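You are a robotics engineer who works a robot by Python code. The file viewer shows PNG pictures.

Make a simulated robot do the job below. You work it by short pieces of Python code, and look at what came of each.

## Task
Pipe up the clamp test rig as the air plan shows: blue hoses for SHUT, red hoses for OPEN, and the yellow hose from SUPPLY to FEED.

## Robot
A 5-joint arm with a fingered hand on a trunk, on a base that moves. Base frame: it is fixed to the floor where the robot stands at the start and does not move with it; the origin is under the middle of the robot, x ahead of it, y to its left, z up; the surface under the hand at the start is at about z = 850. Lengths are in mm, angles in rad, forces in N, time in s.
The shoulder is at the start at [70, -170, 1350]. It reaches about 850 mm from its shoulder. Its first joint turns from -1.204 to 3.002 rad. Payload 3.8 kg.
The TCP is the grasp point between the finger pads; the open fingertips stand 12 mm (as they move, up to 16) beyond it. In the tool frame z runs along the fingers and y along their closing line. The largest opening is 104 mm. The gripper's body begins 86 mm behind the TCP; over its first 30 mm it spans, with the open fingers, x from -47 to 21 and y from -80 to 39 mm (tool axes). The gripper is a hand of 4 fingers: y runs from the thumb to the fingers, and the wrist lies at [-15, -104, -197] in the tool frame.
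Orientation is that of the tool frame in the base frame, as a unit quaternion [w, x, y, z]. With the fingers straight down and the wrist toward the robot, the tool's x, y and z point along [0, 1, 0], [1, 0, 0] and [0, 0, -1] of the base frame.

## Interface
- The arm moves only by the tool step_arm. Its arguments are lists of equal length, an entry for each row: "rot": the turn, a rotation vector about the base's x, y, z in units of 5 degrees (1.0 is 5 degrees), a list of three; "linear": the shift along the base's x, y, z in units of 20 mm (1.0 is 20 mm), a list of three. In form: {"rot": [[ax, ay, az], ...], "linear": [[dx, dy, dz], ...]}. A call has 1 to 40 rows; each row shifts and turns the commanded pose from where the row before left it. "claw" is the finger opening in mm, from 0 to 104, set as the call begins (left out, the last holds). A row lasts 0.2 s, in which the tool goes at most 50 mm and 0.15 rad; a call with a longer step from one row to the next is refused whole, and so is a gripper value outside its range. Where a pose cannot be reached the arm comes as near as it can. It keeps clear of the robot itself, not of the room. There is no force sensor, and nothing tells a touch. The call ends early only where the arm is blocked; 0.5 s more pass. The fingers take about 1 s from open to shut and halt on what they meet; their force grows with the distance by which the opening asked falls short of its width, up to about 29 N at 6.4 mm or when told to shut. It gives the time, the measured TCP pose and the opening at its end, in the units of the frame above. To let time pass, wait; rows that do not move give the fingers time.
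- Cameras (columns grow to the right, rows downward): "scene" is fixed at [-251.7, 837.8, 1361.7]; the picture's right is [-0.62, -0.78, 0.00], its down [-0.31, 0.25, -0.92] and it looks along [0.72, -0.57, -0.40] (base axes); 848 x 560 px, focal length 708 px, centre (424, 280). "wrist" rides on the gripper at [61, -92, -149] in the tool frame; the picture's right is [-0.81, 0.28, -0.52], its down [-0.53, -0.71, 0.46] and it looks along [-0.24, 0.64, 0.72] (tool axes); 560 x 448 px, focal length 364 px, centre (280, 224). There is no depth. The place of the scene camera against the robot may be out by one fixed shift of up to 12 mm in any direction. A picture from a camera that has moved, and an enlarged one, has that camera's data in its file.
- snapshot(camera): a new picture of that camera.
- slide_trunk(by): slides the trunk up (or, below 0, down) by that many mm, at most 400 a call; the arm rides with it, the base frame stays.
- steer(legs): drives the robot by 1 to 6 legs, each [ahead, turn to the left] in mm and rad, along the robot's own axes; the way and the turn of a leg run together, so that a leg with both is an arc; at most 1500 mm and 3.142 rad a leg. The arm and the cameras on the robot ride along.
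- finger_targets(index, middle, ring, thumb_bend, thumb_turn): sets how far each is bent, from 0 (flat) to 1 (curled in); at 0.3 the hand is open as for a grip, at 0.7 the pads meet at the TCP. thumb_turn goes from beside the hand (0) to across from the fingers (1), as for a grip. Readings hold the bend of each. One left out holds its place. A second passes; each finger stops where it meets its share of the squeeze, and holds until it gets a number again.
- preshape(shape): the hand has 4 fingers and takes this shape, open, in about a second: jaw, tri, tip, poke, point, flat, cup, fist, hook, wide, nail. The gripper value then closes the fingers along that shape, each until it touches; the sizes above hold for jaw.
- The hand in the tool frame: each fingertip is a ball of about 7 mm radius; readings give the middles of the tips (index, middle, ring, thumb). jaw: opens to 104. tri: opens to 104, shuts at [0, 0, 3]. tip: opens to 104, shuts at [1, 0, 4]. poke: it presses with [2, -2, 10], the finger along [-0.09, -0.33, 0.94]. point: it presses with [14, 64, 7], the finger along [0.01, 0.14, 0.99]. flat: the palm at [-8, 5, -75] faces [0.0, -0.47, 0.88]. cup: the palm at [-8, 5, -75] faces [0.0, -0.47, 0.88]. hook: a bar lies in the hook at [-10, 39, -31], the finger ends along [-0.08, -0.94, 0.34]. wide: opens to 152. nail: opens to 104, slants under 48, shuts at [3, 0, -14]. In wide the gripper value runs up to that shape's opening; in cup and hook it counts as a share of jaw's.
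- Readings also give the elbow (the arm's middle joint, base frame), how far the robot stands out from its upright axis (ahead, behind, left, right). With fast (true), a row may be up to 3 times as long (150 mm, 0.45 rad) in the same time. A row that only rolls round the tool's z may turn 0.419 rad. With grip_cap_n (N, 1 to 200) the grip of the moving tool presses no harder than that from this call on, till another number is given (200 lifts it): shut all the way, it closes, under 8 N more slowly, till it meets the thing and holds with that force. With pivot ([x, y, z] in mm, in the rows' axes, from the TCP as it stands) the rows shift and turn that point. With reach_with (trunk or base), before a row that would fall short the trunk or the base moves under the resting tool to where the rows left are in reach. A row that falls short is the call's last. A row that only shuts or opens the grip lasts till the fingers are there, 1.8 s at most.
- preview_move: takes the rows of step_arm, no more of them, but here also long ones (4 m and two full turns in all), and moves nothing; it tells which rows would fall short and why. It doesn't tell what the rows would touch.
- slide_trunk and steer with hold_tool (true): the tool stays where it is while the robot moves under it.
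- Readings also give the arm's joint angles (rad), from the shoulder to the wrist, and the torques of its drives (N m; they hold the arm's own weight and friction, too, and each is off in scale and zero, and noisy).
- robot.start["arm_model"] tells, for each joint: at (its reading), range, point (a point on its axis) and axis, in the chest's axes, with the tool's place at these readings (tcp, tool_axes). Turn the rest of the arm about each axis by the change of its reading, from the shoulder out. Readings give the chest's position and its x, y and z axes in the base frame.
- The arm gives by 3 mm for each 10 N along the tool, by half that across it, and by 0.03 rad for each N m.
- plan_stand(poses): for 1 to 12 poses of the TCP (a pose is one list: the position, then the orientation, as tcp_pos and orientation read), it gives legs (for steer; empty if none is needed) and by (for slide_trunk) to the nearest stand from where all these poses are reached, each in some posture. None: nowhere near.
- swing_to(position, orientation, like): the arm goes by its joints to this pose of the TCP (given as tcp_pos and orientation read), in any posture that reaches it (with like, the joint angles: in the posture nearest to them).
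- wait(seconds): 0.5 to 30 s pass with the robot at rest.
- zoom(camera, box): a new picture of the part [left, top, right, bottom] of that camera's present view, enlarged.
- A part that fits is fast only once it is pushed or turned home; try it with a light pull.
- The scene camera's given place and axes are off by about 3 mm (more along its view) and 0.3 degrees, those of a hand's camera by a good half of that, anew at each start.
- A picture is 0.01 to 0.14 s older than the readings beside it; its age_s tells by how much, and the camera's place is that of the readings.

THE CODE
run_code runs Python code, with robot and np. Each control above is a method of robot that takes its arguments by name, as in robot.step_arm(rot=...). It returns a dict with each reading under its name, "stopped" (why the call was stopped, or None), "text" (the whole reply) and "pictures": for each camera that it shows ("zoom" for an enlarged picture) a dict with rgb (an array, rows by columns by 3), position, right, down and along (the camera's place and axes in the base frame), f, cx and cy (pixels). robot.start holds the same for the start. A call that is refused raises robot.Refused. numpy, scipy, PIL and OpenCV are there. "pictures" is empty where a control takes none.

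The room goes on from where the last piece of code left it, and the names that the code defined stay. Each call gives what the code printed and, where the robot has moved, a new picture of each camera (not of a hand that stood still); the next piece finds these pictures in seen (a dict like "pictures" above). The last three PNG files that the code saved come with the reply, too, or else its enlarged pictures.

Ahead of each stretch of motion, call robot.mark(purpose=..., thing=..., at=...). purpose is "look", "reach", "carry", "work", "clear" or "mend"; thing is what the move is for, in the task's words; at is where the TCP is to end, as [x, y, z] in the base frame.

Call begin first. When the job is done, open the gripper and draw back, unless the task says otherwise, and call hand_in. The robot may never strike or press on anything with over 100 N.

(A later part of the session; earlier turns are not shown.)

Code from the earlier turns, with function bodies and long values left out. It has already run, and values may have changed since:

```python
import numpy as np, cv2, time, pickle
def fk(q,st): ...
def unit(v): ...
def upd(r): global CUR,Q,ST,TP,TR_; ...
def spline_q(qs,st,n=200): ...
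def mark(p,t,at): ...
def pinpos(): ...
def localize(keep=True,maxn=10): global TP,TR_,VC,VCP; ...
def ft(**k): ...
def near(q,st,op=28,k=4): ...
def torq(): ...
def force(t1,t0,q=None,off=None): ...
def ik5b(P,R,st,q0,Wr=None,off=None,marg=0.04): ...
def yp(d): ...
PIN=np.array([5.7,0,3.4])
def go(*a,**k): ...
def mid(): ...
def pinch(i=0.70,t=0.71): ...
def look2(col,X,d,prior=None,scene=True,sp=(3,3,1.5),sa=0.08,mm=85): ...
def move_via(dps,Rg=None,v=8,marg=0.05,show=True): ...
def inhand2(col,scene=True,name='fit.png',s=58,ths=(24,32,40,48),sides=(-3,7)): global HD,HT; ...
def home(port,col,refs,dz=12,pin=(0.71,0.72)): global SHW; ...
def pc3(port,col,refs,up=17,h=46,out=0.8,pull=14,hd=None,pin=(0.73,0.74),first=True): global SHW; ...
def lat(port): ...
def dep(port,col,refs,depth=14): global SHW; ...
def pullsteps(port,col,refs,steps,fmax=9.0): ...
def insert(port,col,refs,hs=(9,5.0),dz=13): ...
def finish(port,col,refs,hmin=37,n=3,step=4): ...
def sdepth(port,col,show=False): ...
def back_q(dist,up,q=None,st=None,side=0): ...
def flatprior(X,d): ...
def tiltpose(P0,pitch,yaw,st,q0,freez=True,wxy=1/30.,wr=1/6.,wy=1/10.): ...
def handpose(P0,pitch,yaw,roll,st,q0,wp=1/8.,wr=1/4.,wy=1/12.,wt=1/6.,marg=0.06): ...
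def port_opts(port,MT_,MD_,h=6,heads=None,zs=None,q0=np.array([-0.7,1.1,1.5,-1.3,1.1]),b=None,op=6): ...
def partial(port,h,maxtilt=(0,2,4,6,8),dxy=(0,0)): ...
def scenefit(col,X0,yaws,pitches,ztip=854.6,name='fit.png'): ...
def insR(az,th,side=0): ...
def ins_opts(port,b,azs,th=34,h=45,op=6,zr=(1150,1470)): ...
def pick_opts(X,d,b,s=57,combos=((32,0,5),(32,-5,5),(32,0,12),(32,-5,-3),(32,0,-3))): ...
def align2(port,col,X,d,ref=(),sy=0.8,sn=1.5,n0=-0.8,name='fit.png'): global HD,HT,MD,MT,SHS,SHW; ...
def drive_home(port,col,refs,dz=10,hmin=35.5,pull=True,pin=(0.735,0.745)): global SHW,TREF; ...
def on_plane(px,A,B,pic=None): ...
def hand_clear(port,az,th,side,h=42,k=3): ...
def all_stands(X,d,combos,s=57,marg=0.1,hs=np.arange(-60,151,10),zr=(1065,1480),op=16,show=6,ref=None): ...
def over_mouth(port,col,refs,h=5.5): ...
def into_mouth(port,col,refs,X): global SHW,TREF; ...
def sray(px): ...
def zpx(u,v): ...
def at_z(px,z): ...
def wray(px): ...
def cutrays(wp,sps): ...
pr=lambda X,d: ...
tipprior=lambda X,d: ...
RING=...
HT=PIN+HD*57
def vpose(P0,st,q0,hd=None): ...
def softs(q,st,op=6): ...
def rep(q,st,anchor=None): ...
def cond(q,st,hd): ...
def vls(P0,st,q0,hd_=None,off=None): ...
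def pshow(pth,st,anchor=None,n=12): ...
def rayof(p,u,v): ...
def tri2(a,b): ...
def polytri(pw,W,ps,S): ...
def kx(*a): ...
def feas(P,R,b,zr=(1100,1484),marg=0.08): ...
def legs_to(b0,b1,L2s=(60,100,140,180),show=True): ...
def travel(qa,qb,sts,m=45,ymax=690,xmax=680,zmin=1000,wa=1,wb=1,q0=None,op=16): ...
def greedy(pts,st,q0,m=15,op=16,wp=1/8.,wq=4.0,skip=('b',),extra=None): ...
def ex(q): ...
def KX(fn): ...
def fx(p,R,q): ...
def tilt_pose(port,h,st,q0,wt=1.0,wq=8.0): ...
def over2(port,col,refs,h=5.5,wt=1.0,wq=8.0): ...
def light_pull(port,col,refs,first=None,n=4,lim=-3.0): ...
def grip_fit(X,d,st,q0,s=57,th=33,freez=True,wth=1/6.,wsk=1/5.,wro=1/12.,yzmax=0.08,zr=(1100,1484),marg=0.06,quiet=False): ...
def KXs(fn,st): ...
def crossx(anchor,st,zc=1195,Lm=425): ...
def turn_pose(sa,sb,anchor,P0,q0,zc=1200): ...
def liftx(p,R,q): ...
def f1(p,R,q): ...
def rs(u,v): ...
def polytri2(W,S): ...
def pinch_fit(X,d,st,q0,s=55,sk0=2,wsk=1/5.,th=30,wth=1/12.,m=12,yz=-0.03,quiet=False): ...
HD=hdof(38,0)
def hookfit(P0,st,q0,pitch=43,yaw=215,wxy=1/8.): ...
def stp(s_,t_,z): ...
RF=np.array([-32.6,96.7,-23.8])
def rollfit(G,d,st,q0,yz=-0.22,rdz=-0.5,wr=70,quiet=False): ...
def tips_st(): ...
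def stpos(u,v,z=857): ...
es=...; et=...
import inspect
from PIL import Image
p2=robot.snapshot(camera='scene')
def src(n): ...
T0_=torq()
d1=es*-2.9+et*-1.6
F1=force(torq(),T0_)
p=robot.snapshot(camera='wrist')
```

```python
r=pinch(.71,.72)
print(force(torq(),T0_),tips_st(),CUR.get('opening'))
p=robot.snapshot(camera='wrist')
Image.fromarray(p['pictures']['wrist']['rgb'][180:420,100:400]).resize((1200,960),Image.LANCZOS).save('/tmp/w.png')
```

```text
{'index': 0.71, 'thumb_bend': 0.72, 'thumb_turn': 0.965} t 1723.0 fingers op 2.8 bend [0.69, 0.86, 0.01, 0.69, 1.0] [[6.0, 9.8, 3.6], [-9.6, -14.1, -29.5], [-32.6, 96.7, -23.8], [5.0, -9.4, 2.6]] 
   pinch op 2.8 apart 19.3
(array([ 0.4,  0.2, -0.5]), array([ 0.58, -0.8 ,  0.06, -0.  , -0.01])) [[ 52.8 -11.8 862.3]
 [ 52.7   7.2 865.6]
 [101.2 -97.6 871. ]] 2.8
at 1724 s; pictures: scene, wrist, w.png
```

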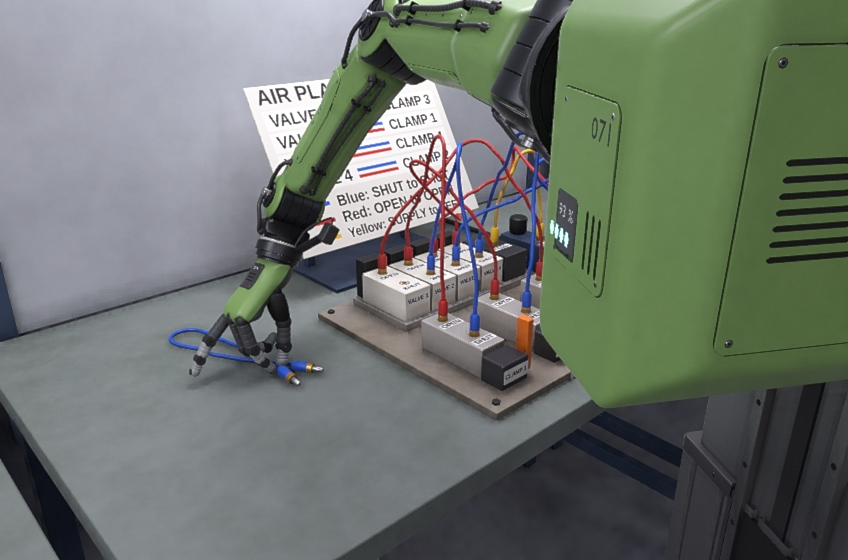

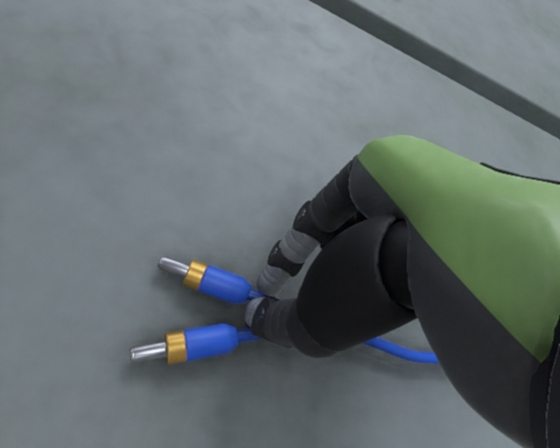

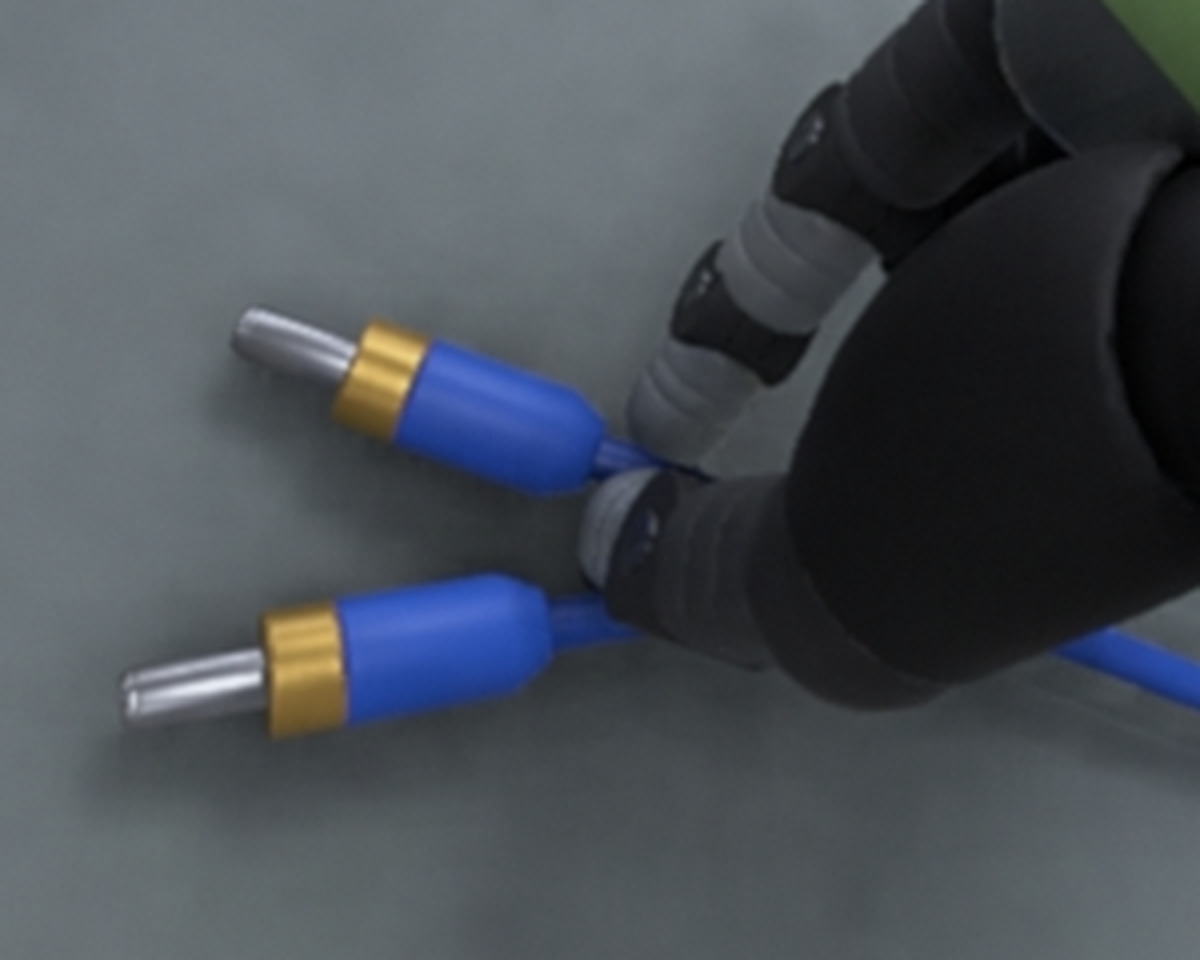

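```python
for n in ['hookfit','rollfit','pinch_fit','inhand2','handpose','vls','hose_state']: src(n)
mark('carry','blue hose',stp(53,-16,884))
r=move_via([et*-3+np.array([0,0,5.]),et*-8+np.array([0,0,12.]),et*-14+np.array([0,0,19.])],v=10,marg=0.04)
print(CUR['opening'],tips_st(),force(torq(),T0_))
p=robot.snapshot(camera='wrist')
Image.fromarray(p['pictures']['wrist']['rgb'][180:448,100:560]).resize((1380,804),Image.LANCZOS).save('/tmp/w.png')
```

```text
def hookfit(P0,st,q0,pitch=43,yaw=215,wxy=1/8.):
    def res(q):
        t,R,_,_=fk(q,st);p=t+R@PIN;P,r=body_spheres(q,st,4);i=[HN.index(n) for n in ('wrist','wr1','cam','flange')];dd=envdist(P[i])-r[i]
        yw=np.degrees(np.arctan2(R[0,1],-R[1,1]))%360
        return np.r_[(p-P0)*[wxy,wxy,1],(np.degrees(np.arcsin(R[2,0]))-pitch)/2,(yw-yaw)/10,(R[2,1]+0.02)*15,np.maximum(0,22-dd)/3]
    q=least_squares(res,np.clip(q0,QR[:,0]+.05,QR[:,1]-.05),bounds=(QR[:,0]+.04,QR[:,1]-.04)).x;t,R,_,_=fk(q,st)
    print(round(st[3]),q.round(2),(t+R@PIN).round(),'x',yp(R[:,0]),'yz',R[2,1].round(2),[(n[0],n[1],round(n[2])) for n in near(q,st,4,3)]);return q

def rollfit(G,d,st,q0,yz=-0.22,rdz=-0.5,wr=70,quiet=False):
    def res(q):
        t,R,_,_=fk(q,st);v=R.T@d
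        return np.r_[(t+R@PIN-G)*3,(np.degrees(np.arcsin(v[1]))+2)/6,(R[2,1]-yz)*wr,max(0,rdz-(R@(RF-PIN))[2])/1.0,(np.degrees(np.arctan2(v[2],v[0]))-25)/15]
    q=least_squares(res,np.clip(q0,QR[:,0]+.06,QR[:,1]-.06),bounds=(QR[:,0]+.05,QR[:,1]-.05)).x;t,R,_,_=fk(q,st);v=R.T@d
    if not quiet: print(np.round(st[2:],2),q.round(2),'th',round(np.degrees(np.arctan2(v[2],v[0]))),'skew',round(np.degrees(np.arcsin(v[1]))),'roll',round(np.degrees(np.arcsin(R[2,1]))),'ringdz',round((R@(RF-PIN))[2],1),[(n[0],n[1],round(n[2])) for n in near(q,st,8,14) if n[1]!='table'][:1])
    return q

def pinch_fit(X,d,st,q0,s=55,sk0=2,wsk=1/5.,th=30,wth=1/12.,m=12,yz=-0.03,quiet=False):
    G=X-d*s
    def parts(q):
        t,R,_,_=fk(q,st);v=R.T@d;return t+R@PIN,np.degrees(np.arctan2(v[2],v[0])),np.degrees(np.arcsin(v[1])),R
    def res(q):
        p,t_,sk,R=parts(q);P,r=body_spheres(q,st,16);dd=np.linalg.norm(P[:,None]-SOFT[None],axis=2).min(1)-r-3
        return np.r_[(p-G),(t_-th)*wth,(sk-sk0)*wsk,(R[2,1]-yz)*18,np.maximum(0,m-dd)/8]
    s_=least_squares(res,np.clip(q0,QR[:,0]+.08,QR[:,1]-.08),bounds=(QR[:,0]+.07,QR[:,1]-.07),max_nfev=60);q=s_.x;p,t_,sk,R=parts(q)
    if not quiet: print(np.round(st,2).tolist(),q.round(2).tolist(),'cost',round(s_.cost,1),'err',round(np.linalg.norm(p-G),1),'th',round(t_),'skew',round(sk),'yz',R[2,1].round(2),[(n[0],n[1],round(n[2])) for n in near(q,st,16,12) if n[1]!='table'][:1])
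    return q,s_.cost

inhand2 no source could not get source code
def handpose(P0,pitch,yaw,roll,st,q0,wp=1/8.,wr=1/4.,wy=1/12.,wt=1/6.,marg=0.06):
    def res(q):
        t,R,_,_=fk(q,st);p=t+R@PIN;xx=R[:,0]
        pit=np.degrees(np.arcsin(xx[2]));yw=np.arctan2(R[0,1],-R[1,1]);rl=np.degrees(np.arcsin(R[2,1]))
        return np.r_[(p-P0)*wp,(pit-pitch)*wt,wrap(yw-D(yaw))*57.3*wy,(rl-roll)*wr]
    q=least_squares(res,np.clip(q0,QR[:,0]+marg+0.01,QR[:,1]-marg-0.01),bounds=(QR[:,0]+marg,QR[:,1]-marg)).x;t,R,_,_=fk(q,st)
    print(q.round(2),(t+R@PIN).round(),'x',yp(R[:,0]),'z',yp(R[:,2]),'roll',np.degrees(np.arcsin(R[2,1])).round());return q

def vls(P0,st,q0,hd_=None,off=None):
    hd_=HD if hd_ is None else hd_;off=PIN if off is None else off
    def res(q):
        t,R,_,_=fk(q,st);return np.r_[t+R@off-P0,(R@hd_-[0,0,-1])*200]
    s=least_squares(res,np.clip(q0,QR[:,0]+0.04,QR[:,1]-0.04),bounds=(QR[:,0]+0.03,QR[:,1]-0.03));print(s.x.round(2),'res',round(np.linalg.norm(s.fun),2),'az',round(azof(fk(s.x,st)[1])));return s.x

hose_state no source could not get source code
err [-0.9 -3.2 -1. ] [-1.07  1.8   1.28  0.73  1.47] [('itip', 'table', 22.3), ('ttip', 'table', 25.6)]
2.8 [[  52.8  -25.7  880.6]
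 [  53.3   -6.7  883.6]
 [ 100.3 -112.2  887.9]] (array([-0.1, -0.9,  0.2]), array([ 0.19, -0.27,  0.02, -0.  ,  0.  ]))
at 1725 s; pictures: scene, wrist, w.png
```

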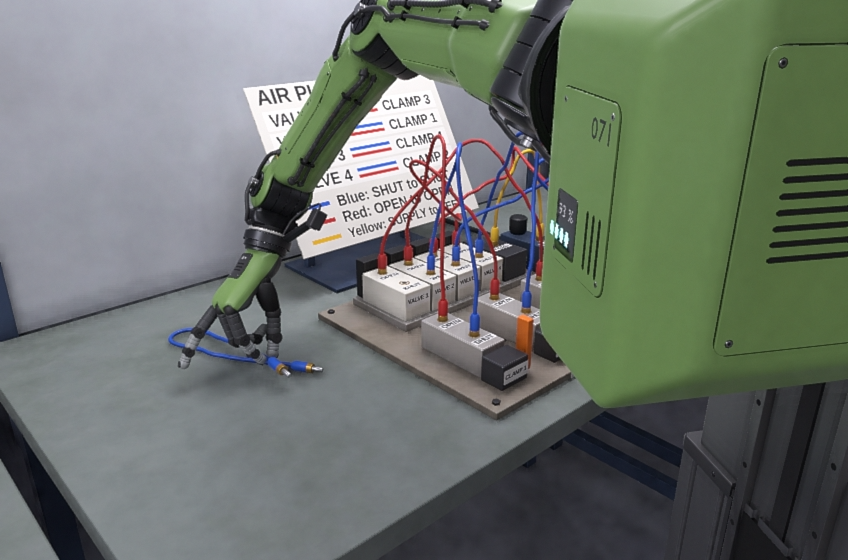

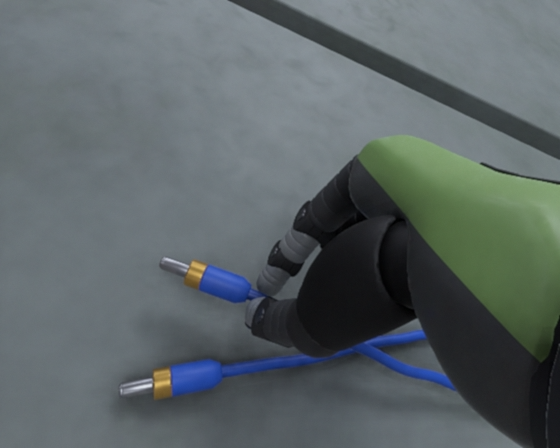

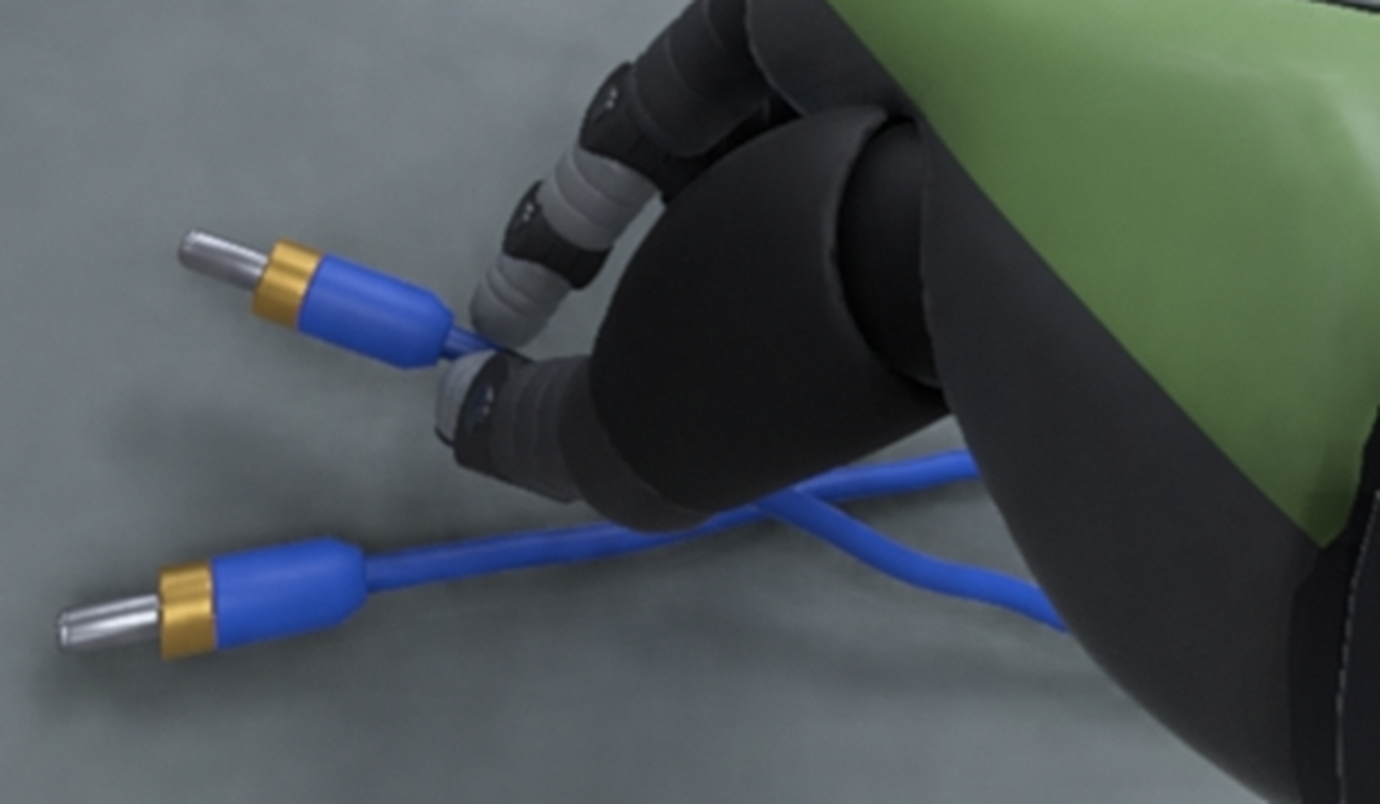

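```python
print(inhand2('blue',scene=True,s=53,ths=(14,20,26),sides=(-3,3)))
print(HT,HD,np.degrees(np.arctan2(HD[2],HD[0])),PIN,mid(),yp(TR_[:,0]),yp(TR_[:,2]))
for z in (1292,1350,1400,1456):
    st=np.array(ST,float).copy();st[3]=z
    for yaw in (185,160,135,110):
        print(z,yaw,end=' ')
        q=handpose(np.array([520,470,890.]),35,yaw,-2,st,Q,wp=1/10.)
p=robot.snapshot(camera='scene')
z=robot.zoom(camera='scene',box=[150,280,360,420])
Image.fromarray(z['pictures']['zoom']['rgb']).save('/tmp/z.png')
```

```text
t 1725.0 n [57, 40] tip [486.2, 461.9, 874.5] yaw/pitch -174 -6.2 | theta 20.1 side -1.9 op 2.8 s/y/deep {'i': [54.9, 11.6, -1.9], 'm': [80.1, -13.9, -26.9], 'r': [103.5, 96.5, -17.0], 't': [55.6, -7.6, -1.9]}
(array([486.2 , 461.9 , 874.53]), array([-0.99, -0.1 , -0.11]))
[56.63 -3.71 23.8 ] [ 0.94 -0.03  0.34] 20.115918531248468 [5.7 0.  3.4] [540.43 469.67 882.07] (-179, 14) (-151, -75)
1292 185 [-0.97  1.64  1.27  0.83  1.71] [516. 468. 895.] x (167, 27) z (172, -63) roll -2.0
1292 160 [-0.91  1.53  1.26  0.79  1.86] [519. 470. 891.] x (154, 33) z (158, -56) roll -2.0
1292 135 [-0.86  1.45  1.26  0.76  1.97] [522. 471. 887.] x (145, 38) z (150, -52) roll -2.0
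1292 110 [-0.83  1.39  1.25  0.74  2.06] [525. 473. 883.] x (137, 42) z (144, -48) roll -3.0
1350 185 [-0.92  1.44  1.4   0.49  1.73] [513. 465. 902.] x (151, 24) z (151, -66) roll -0.0
1350 160 [-0.86  1.35  1.38  0.45  1.86] [516. 467. 896.] x (140, 30) z (141, -60) roll -0.0
1350 135 [-0.83  1.29  1.37  0.42  1.96] [519. 470. 891.] x (131, 34) z (134, -56) roll -2.0
1350 110 [-0.81  1.25  1.38  0.37  2.04] [523. 472. 886.] x (123, 37) z (130, -53) roll -4.0
1400 185 [-0.77  1.15  1.41  0.27  1.7 ] [512. 462. 904.] x (134, 27) z (123, -63) roll 5.0
1400 160 [-0.74  1.1   1.39  0.24  1.8 ] [515. 465. 898.] x (126, 31) z (120, -59) roll 3.0
1400 135 [-0.72  1.07  1.4   0.19  1.89] [517. 468. 894.] x (118, 34) z (117, -56) roll 1.0
1400 110 [-0.72  1.05  1.43  0.09  1.98] [520. 470. 890.] x (110, 35) z (115, -55) roll -2.0
1456 185 [-0.59  0.85  1.28  0.19  1.58] [512. 464. 899.] x (122, 29) z (104, -60) roll 8.0
1456 160 [-0.57  0.84  1.26  0.16  1.67] [515. 466. 896.] x (115, 33) z (104, -57) roll 5.0
1456 135 [-0.56  0.83  1.27  0.12  1.75] [517. 468. 893.] x (109, 35) z (104, -55) roll 2.0
1456 110 [-0.56  0.82  1.3   0.03  1.84] [519. 469. 891.] x (102, 35) z (103, -55) roll -1.0
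at 1725 s; pictures: fit.png, z.png
```

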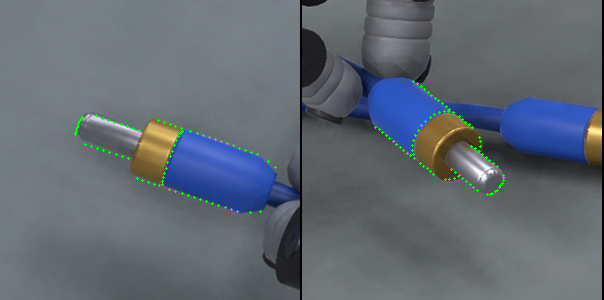

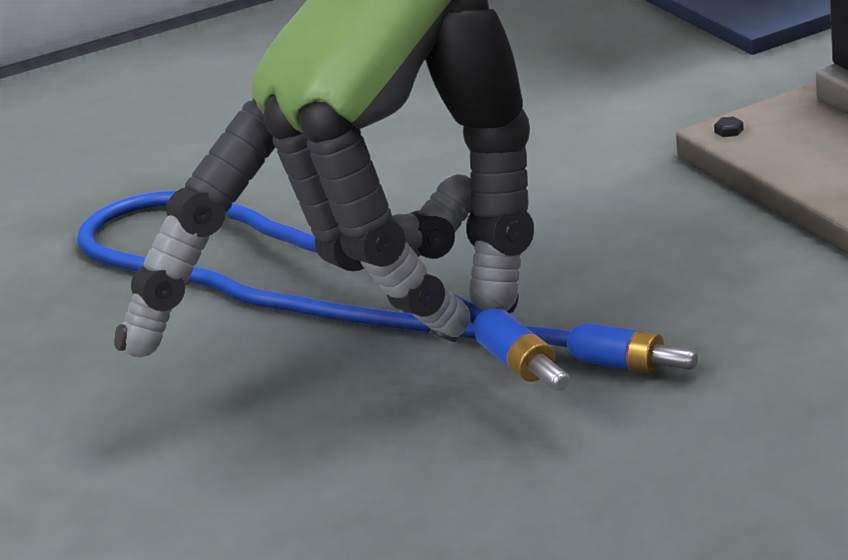

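```python
for P0 in ([548,510,884.],[535,505,884.],[520,500,884.]):
    q=hookfit(np.array(P0),np.array(ST,float),Q,pitch=38,yaw=150,wxy=1/4.)
    print(softs(q,ST))
print(RF,RING.keys() if isinstance(RING,dict) else RING)
```

```text
1292 [-0.77  1.4   1.34  0.51  2.06] [547. 510. 884.] x (135, 38) yz 0.0 [('fa', 'arch', 1), ('fa', 'arch', 4), ('rtip', 'table', 17)]
{'d': [(1, 'fa')], 'q': [(4, 'fa')]}
1292 [-0.79  1.41  1.34  0.57  2.03] [535. 505. 884.] x (139, 38) yz -0.01 [('fa', 'arch', 3), ('fa', 'arch', 4), ('rtip', 'table', 17)]
{'d': [(3, 'fa')]}
1292 [-0.82  1.43  1.35  0.62  1.99] [520. 500. 884.] x (143, 38) yz -0.01 [('fa', 'arch', 5), ('fa', 'arch', 6), ('rtip', 'table', 17)]
{}
[-32.6  96.7 -23.8] [-25.5  -6.3 -11.4]
at 1725 s; pictures: none, as the robot has not moved
```

```python
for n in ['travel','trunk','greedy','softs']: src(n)
print(softs(Q,ST))
for z in (1292,1330,1370,1410,1456):
    st=np.array(ST,float).copy();st[3]=z
    for P0 in ([500,490,884.],[540,510,884.]):
        q=hookfit(np.array(P0),st,Q,pitch=37,yaw=150,wxy=1/4.)
```

```text
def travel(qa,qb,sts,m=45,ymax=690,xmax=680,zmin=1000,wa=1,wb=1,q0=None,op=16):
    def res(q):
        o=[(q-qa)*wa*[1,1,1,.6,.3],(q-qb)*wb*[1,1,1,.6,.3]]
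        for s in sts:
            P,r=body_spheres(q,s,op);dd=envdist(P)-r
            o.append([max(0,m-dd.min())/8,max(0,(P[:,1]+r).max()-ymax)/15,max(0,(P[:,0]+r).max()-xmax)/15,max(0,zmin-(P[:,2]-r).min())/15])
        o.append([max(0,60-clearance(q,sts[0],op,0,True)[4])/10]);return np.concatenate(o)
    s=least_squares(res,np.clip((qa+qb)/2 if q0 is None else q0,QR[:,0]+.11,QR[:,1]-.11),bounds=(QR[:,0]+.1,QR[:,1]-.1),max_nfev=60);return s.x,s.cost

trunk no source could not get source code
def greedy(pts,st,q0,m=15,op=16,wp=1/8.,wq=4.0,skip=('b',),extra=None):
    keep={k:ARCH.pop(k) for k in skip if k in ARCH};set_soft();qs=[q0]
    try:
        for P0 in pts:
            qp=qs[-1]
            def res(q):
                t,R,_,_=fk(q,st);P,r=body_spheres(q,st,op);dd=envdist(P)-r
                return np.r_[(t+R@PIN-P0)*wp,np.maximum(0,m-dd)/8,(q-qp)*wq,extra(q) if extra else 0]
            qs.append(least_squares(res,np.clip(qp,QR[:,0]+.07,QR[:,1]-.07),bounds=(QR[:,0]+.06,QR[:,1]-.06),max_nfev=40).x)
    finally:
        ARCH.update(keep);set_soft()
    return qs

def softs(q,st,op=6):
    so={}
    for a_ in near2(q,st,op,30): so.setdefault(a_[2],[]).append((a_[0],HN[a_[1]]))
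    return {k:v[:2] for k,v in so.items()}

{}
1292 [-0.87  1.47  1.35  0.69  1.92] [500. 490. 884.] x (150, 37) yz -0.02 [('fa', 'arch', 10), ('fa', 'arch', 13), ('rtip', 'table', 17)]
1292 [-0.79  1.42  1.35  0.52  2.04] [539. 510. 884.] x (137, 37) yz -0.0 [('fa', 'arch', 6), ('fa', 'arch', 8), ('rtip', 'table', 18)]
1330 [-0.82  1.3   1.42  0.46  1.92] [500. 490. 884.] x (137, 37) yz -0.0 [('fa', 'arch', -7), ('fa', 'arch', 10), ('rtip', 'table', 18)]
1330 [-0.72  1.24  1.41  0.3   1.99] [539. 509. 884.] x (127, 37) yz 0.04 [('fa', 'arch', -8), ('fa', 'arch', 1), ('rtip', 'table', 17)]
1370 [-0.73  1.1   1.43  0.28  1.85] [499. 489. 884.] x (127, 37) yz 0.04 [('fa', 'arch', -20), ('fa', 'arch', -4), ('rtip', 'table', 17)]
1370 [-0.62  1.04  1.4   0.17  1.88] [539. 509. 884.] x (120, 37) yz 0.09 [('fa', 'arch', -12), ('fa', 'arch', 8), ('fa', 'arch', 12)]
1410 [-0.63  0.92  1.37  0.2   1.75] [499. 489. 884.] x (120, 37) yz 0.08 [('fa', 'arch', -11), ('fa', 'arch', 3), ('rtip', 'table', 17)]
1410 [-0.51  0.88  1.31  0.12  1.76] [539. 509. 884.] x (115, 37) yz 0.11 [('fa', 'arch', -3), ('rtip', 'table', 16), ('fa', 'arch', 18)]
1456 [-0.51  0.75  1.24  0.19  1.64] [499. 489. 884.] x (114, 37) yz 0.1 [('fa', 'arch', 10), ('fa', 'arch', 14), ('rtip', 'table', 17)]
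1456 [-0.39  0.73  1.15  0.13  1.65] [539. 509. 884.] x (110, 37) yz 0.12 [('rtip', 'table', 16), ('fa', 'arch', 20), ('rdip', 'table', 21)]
at 1725 s; pictures: none, as the robot has not moved
```

```python
qh=hookfit(np.array([503,500,884.]),np.array(ST,float),Q,pitch=37,yaw=153,wxy=1/4.)
pa=pinpos() if 'pinpos' in globals() else None
t,R_,_,_=fk(Q,ST);p0=t+R_@PIN
qs=[Q]
for f in (0.33,0.66):
    qi=Q+(qh-Q)*f;t,R_,_,_=fk(qi,ST);pp=t+R_@PIN;print(pp.round(),yp(R_[:,0]),near(qi,ST,4,2))
    pp[2]=885
    qi,e,er=ik5b(pp,R_,ST,qi,None,PIN,0.04);qs.append(qi)
qs.append(qh)
pth=spline_q(qs,ST)
mark('carry','blue hose',fk(qh,ST)[0])
r=go(pth,v=12,w=0.07,acc=4,v1=3,quiet=True)
print(CUR['opening'])
print(inhand2('blue',scene=True,s=55,ths=(14,20,26),sides=(-3,3)))
z=robot.zoom(camera='scene',box=[130,280,360,433])
Image.fromarray(z['pictures']['zoom']['rgb']).save('/tmp/z.png')
```

```text
1292 [-0.85  1.46  1.38  0.64  1.94] [503. 500. 884.] x (148, 37) yz -0.02 [('fa', 'arch', 12), ('fa', 'arch', 14), ('rtip', 'table', 17)]
[528. 474. 883.] (170, 20) [('itip', 'table', 23.7), ('ttip', 'table', 24.7)]
[515. 484. 883.] (159, 27) [('rtip', 'table', 21.8), ('itip', 'table', 24.2)]
3.3
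t 1728.1 n [44, 30] tip [453.4, 514.4, 894.1] yaw/pitch 162 9.3 | theta 27.1 side -13.8 op 3.3 s/y/deep {'i': [56.0, 10.3, 2.0], 'm': [78.4, -20.4, -19.7], 'r': [122.3, 83.3, -6.6], 't': [52.7, -8.7, 2.0]}
(array([453.37, 514.4 , 894.09]), array([-0.94,  0.3 ,  0.16]))
at 1728 s; pictures: scene, wrist, fit.png, z.png
```

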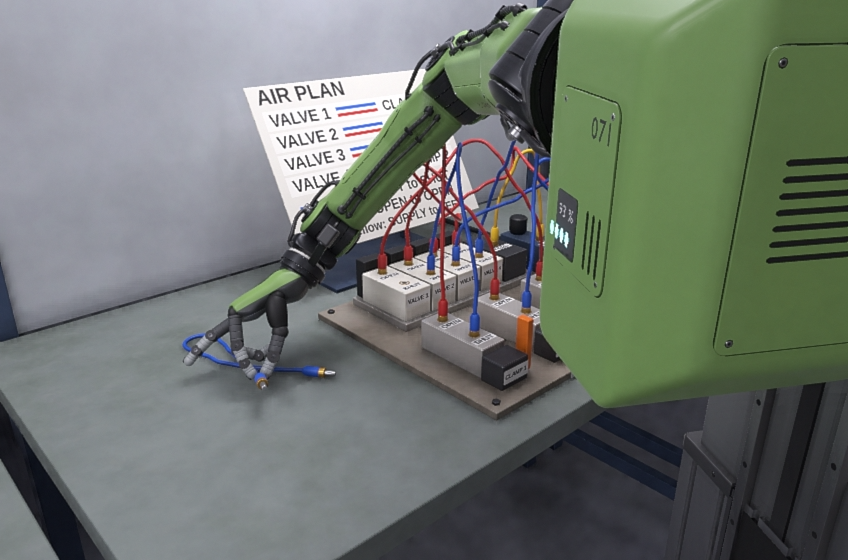

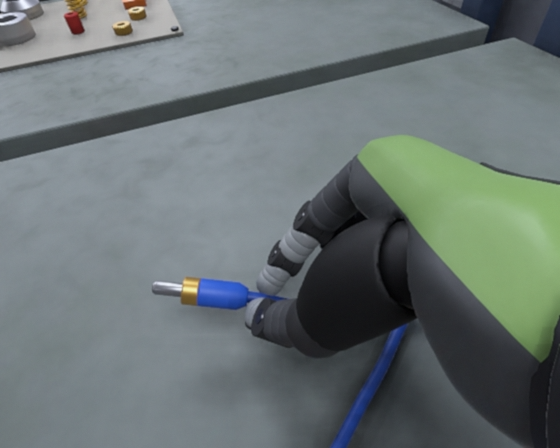

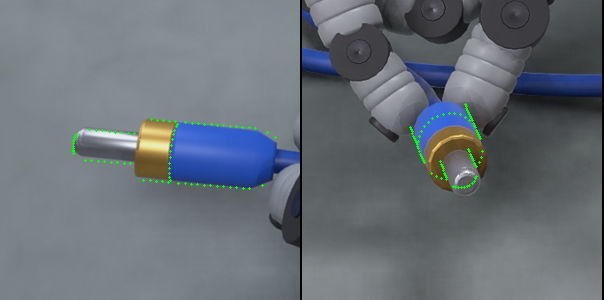

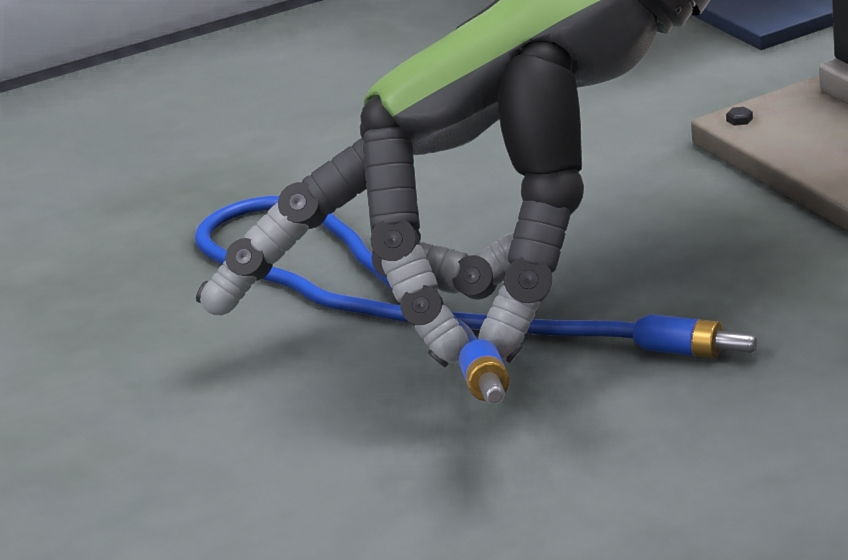

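```python
ft(ring=.55);ft(ring=.66);print(CUR['opening']);ft(ring=.775)
print(CUR['opening'])
print(inhand2('blue',scene=True,s=55,ths=(26,34,42),sides=(-10,0)))
z=robot.zoom(camera='scene',box=[180,310,330,410])
Image.fromarray(z['pictures']['zoom']['rgb']).save('/tmp/z.png')
```

```text
{'ring': 0.55} t 1729.5 fingers op 3.2 bend [0.69, 0.86, 0.41, 0.69, 1.0] [[6.0, 9.8, 3.6], [-9.6, -14.1, -29.5], [-28.7, 44.0, 2.9], [5.0, -9.4, 2.6]] 
{'ring': 0.66} t 1730.4 fingers op 2.8 bend [0.69, 0.86, 0.66, 0.69, 1.0] [[6.0, 9.8, 3.6], [-9.6, -14.1, -29.5], [-27.3, 12.9, 0.4], [5.0, -9.4, 2.6]] 
2.8
{'ring': 0.775} t 1731.5 fingers op 2.2 bend [0.69, 0.86, 0.77, 0.69, 0.99] [[5.7, 8.2, 3.6], [-9.6, -14.1, -29.5], [-25.6, -6.2, -11.7], [5.0, -9.4, 2.6]] 
2.2
t 1731.5 n [11, 62] tip [455.8, 528.8, 863.0] yaw/pitch 146 -22.3 | theta 58.7 side 2.9 op 2.2 s/y/deep {'i': [59.5, 10.9, 2.9], 'm': [96.8, -9.6, -1.3], 'r': [89.5, -2.2, 21.6], 't': [61.6, -6.7, 2.9]}
(array([455.84, 528.75, 863.05]), array([-0.77,  0.52, -0.38]))
at 1732 s; pictures: scene, wrist, fit.png, z.png
```

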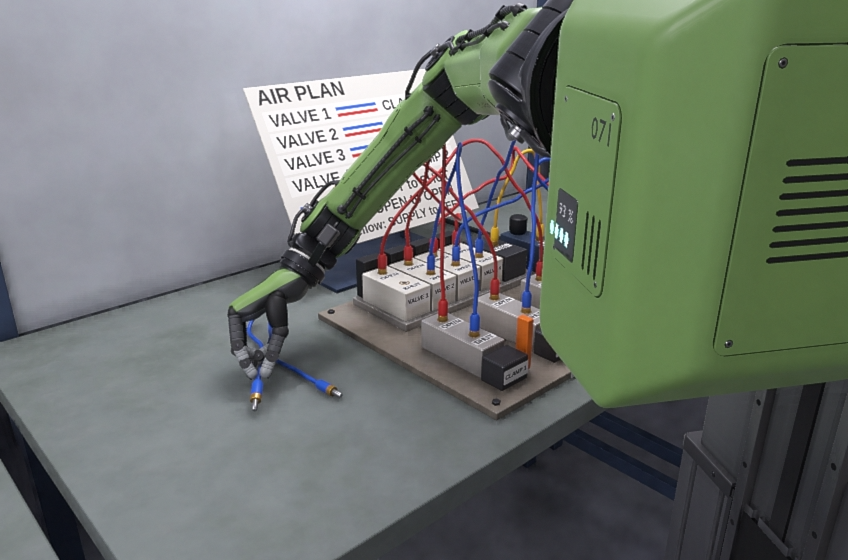

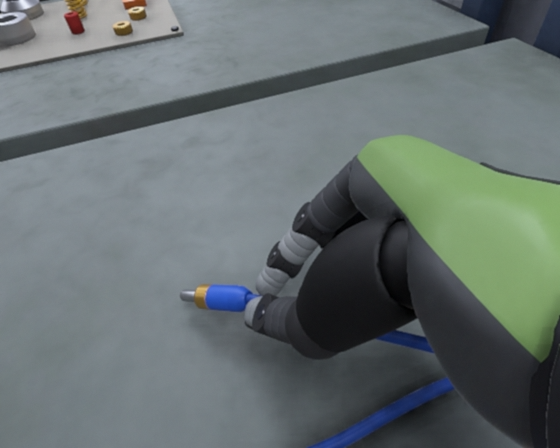

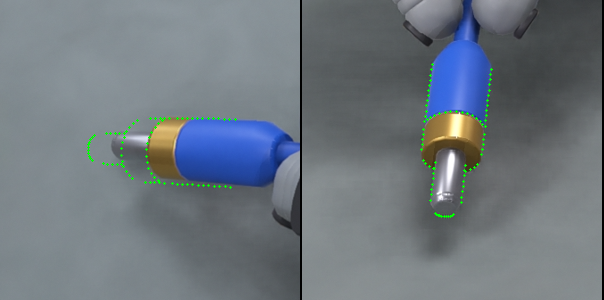

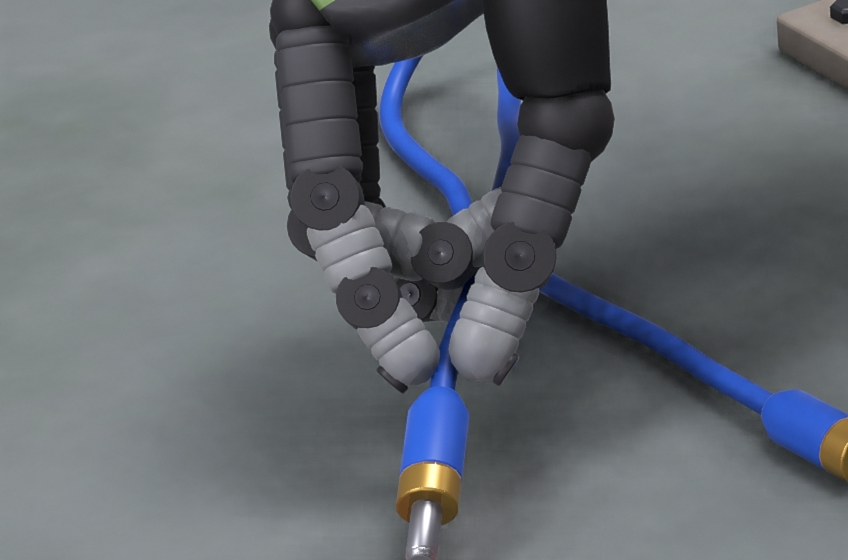

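```python
for s_ in (52,57):
    print(inhand2('blue',scene=True,s=s_,ths=(48,56,64,72),sides=(0,6),name='fit%d.png'%s_))
z=robot.zoom(camera='wrist',box=[160,240,320,368])
Image.fromarray(z['pictures']['zoom']['rgb']).save('/tmp/z.png')
```

```text
t 1731.5 n [11, 61] tip [455.8, 528.8, 863.1] yaw/pitch 146 -22.3 | theta 58.7 side 2.8 op 2.2 s/y/deep {'i': [59.6, 10.9, 2.9], 'm': [96.8, -9.6, -1.3], 'r': [89.6, -2.1, 21.7], 't': [61.6, -6.6, 2.9]}
(array([455.76, 528.76, 863.09]), array([-0.77,  0.52, -0.38]))
t 1731.5 n [11, 61] tip [455.8, 528.8, 863.1] yaw/pitch 146 -22.3 | theta 58.7 side 2.8 op 2.2 s/y/deep {'i': [59.5, 10.9, 2.9], 'm': [96.8, -9.6, -1.2], 'r': [89.5, -2.1, 21.7], 't': [61.6, -6.6, 2.9]}
(array([455.77, 528.76, 863.08]), array([-0.77,  0.52, -0.38]))
at 1732 s; pictures: fit52.png, fit57.png, z.png
```

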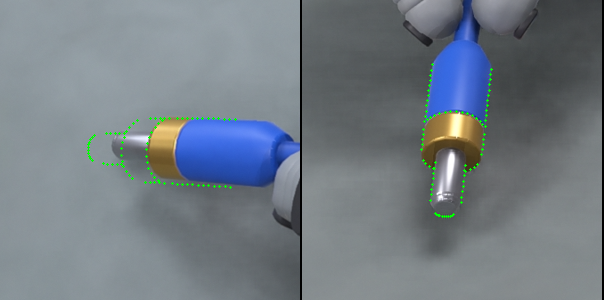

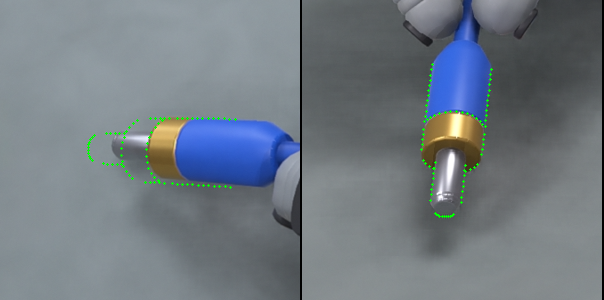

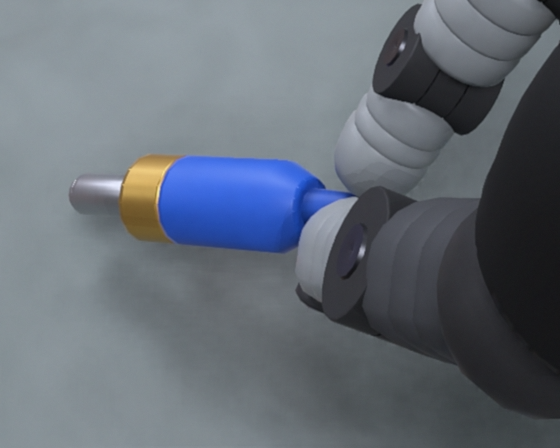

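```python
X=np.array([455.8,528.8,863.1]);d=unit(np.array([-0.77,0.52,-0.38]));rv=unit(X-np.array([-251.7,837.8,1361.7]))
Xn,dn=None,None
for k in (7,):
    o=look2('blue',X+rv*k,d,prior=None,scene=True,sp=(3,3,3),sa=0.1);print(o)
Xn,dn=o[0],o[1]
v=TR_.T@dn;h=TR_.T@(Xn-TP);print('theta',np.degrees(np.arctan2(v[2],v[0])),'side',np.degrees(np.arcsin(v[1])),h)
T=np.array(CUR['fingertips'])
for nm,tt in zip('imrt',T):
    w=tt-h;s_=-(w@v);pp=w+v*s_;nv=unit(np.cross([0,1,0],v));print(nm,round(s_,1),pp.round(1),round(pp@nv,1))
```

```text
fit n [8, 51] err 0.12 tip [458.0, 528.0, 860.7] yaw 144.4 pitch -28.4
  theta 64.9 side 4.0 {'i': [57.8, 11.5, -6.0], 'm': [95.8, -8.2, -5.8], 'r': [85.9, -1.0, -27.9], 't': [60.3, -6.0, -6.3]} op 2.2
(array([458.  , 528.  , 860.66]), array([-0.72,  0.51, -0.48]))
theta 64.85960447995852 side 4.0423508233303345 [36.02  0.83 53.98]
i 57.8 [-5.8 11.4  1.8] -6.0
m 95.8 [-5.  -8.2  3. ] -5.8
r 85.9 [-25.2  -1.   11.9] -27.9
t 60.3 [-5.5 -6.   3. ] -6.3
at 1732 s; pictures: 3868_zoom.png, 3869_zoom.png
```

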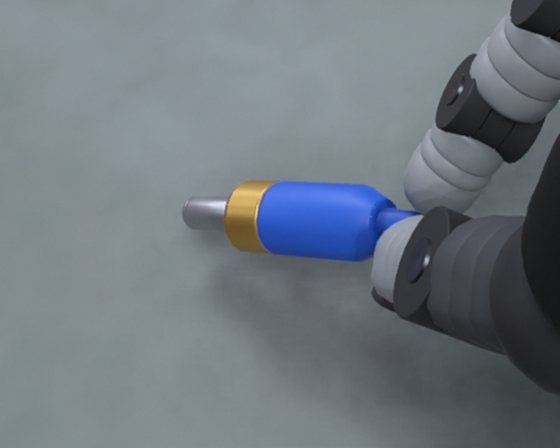

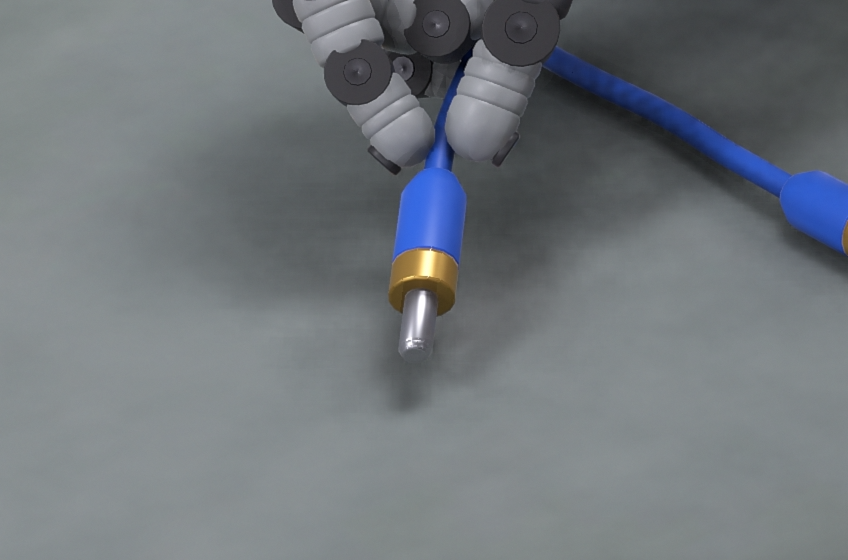

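```python
def tipinfo(Xn,dn):
    v=TR_.T@dn;h=TR_.T@(Xn-TP);T=np.array(CUR['fingertips']);o={}
    for nm,tt in zip('imrt',T):
        w=tt-h;s_=-(w@v);pp=w+v*s_;nv=unit(np.cross([0,1,0],v));o[nm]=[round(s_,1),round(pp[1],1),round(-pp@nv,1)]
    print('theta',np.degrees(np.arctan2(v[2],v[0])).round(1),'side',np.degrees(np.arcsin(v[1])).round(1),o)
ft(index=.672,thumb_bend=.682)
o=inhand2('blue',scene=True,s=56,ths=(36,44,52,60,68),sides=(0,6))
z=robot.zoom(camera='scene',box=[180,325,330,425])
Image.fromarray(z['pictures']['zoom']['rgb']).save('/tmp/z.png')
z=robot.zoom(camera='wrist',box=[140,240,300,368])
Image.fromarray(z['pictures']['zoom']['rgb']).save('/tmp/z2.png')
```

```text
{'index': 0.672, 'thumb_bend': 0.682} t 1732.5 fingers op 6.8 bend [0.67, 0.86, 0.77, 0.68, 0.99] [[6.3, 10.5, 4.2], [-9.6, -14.1, -29.5], [-25.7, -7.2, -12.1], [3.6, -11.3, 2.9]] 
t 1732.5 n [10, 76] tip [461.4, 523.6, 851.9] yaw/pitch 146 -24.5 | theta 61.0 side 3.1 op 6.8 s/y/deep {'i': [56.2, 15.1, -7.2], 'm': [94.6, -7.2, -11.4], 'r': [86.8, -2.5, 11.6], 't': [59.8, -6.6, -7.2]}
at 1733 s; pictures: scene, wrist, fit.png, z.png, z2.png
```

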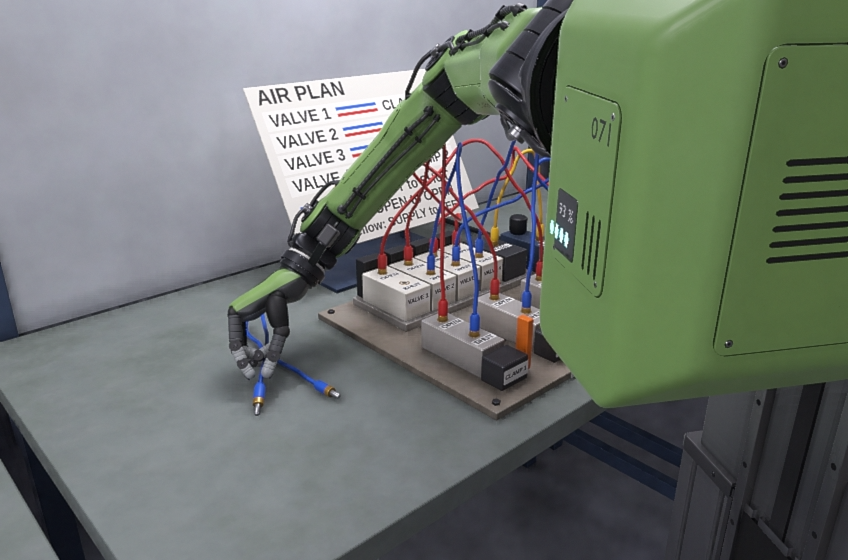

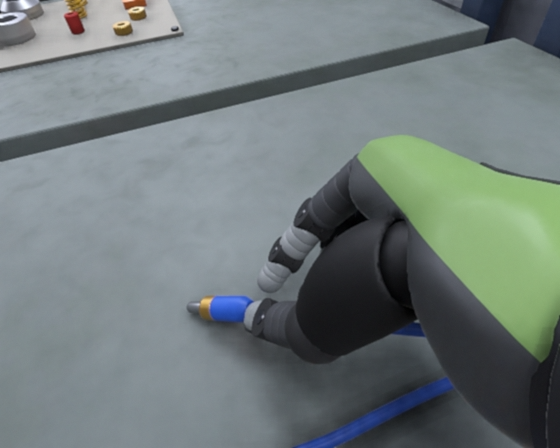

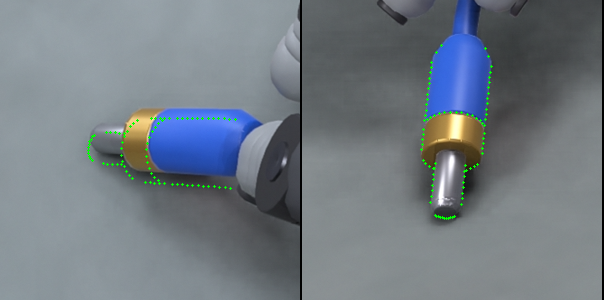

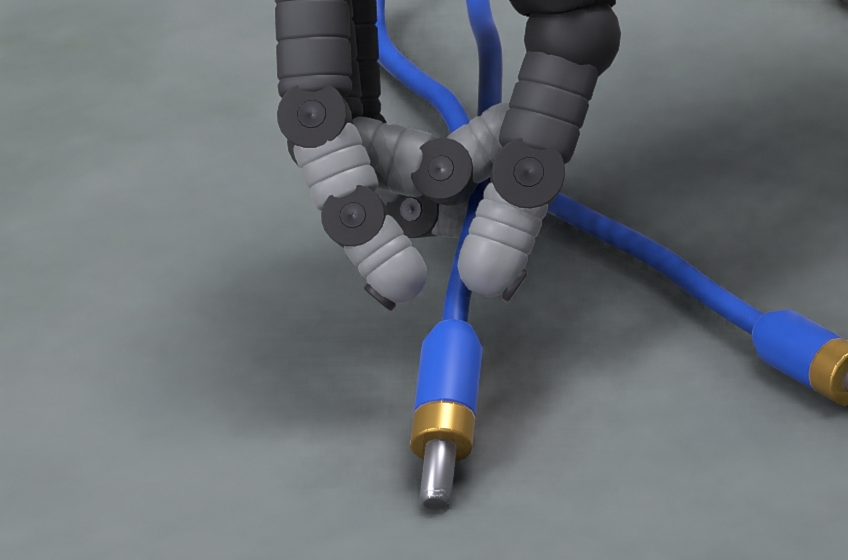

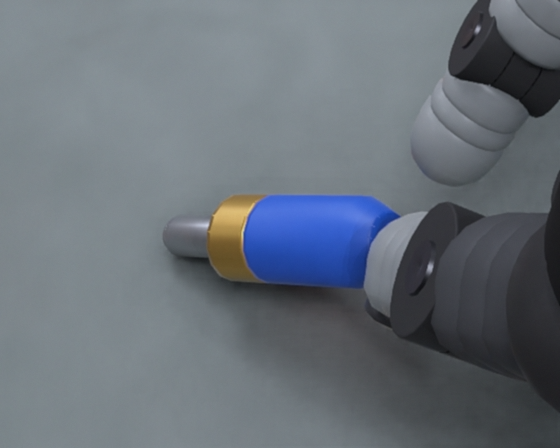

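```python
zs=robot.zoom(camera='scene',box=[180,325,330,425])['pictures']['zoom']
zw=robot.zoom(camera='wrist',box=[140,240,300,368])['pictures']['zoom']
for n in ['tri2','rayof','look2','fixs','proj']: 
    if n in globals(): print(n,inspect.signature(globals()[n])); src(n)
o=look2('blue',np.array([458,525.1,854.3]),unit(np.array([-0.72,0.49,-0.49])),prior=tipprior(np.array([458,525.1,854.3]),unit(np.array([-0.72,0.49,-0.49]))),scene=True)
print(o)
from PIL import Image
import shutil;Image.open('fit.png').save('/tmp/f.png')
```

```text
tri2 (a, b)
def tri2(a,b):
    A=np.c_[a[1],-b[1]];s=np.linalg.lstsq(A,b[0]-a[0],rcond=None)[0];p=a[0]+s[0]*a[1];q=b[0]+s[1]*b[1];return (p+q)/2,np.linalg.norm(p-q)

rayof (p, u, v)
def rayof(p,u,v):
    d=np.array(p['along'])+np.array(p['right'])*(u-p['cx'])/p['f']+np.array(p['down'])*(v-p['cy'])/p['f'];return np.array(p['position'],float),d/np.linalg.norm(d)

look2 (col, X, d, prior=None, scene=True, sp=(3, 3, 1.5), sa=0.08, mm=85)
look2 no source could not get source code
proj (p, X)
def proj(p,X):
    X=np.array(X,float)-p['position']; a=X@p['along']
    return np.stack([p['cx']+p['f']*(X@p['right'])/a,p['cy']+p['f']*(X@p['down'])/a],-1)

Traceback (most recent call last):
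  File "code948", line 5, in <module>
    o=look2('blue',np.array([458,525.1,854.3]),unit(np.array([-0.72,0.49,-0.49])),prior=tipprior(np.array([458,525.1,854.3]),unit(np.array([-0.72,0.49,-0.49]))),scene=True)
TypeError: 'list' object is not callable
at 1733 s; pictures: 3878_zoom.png, 3879_zoom.png, 3880_zoom.png
```

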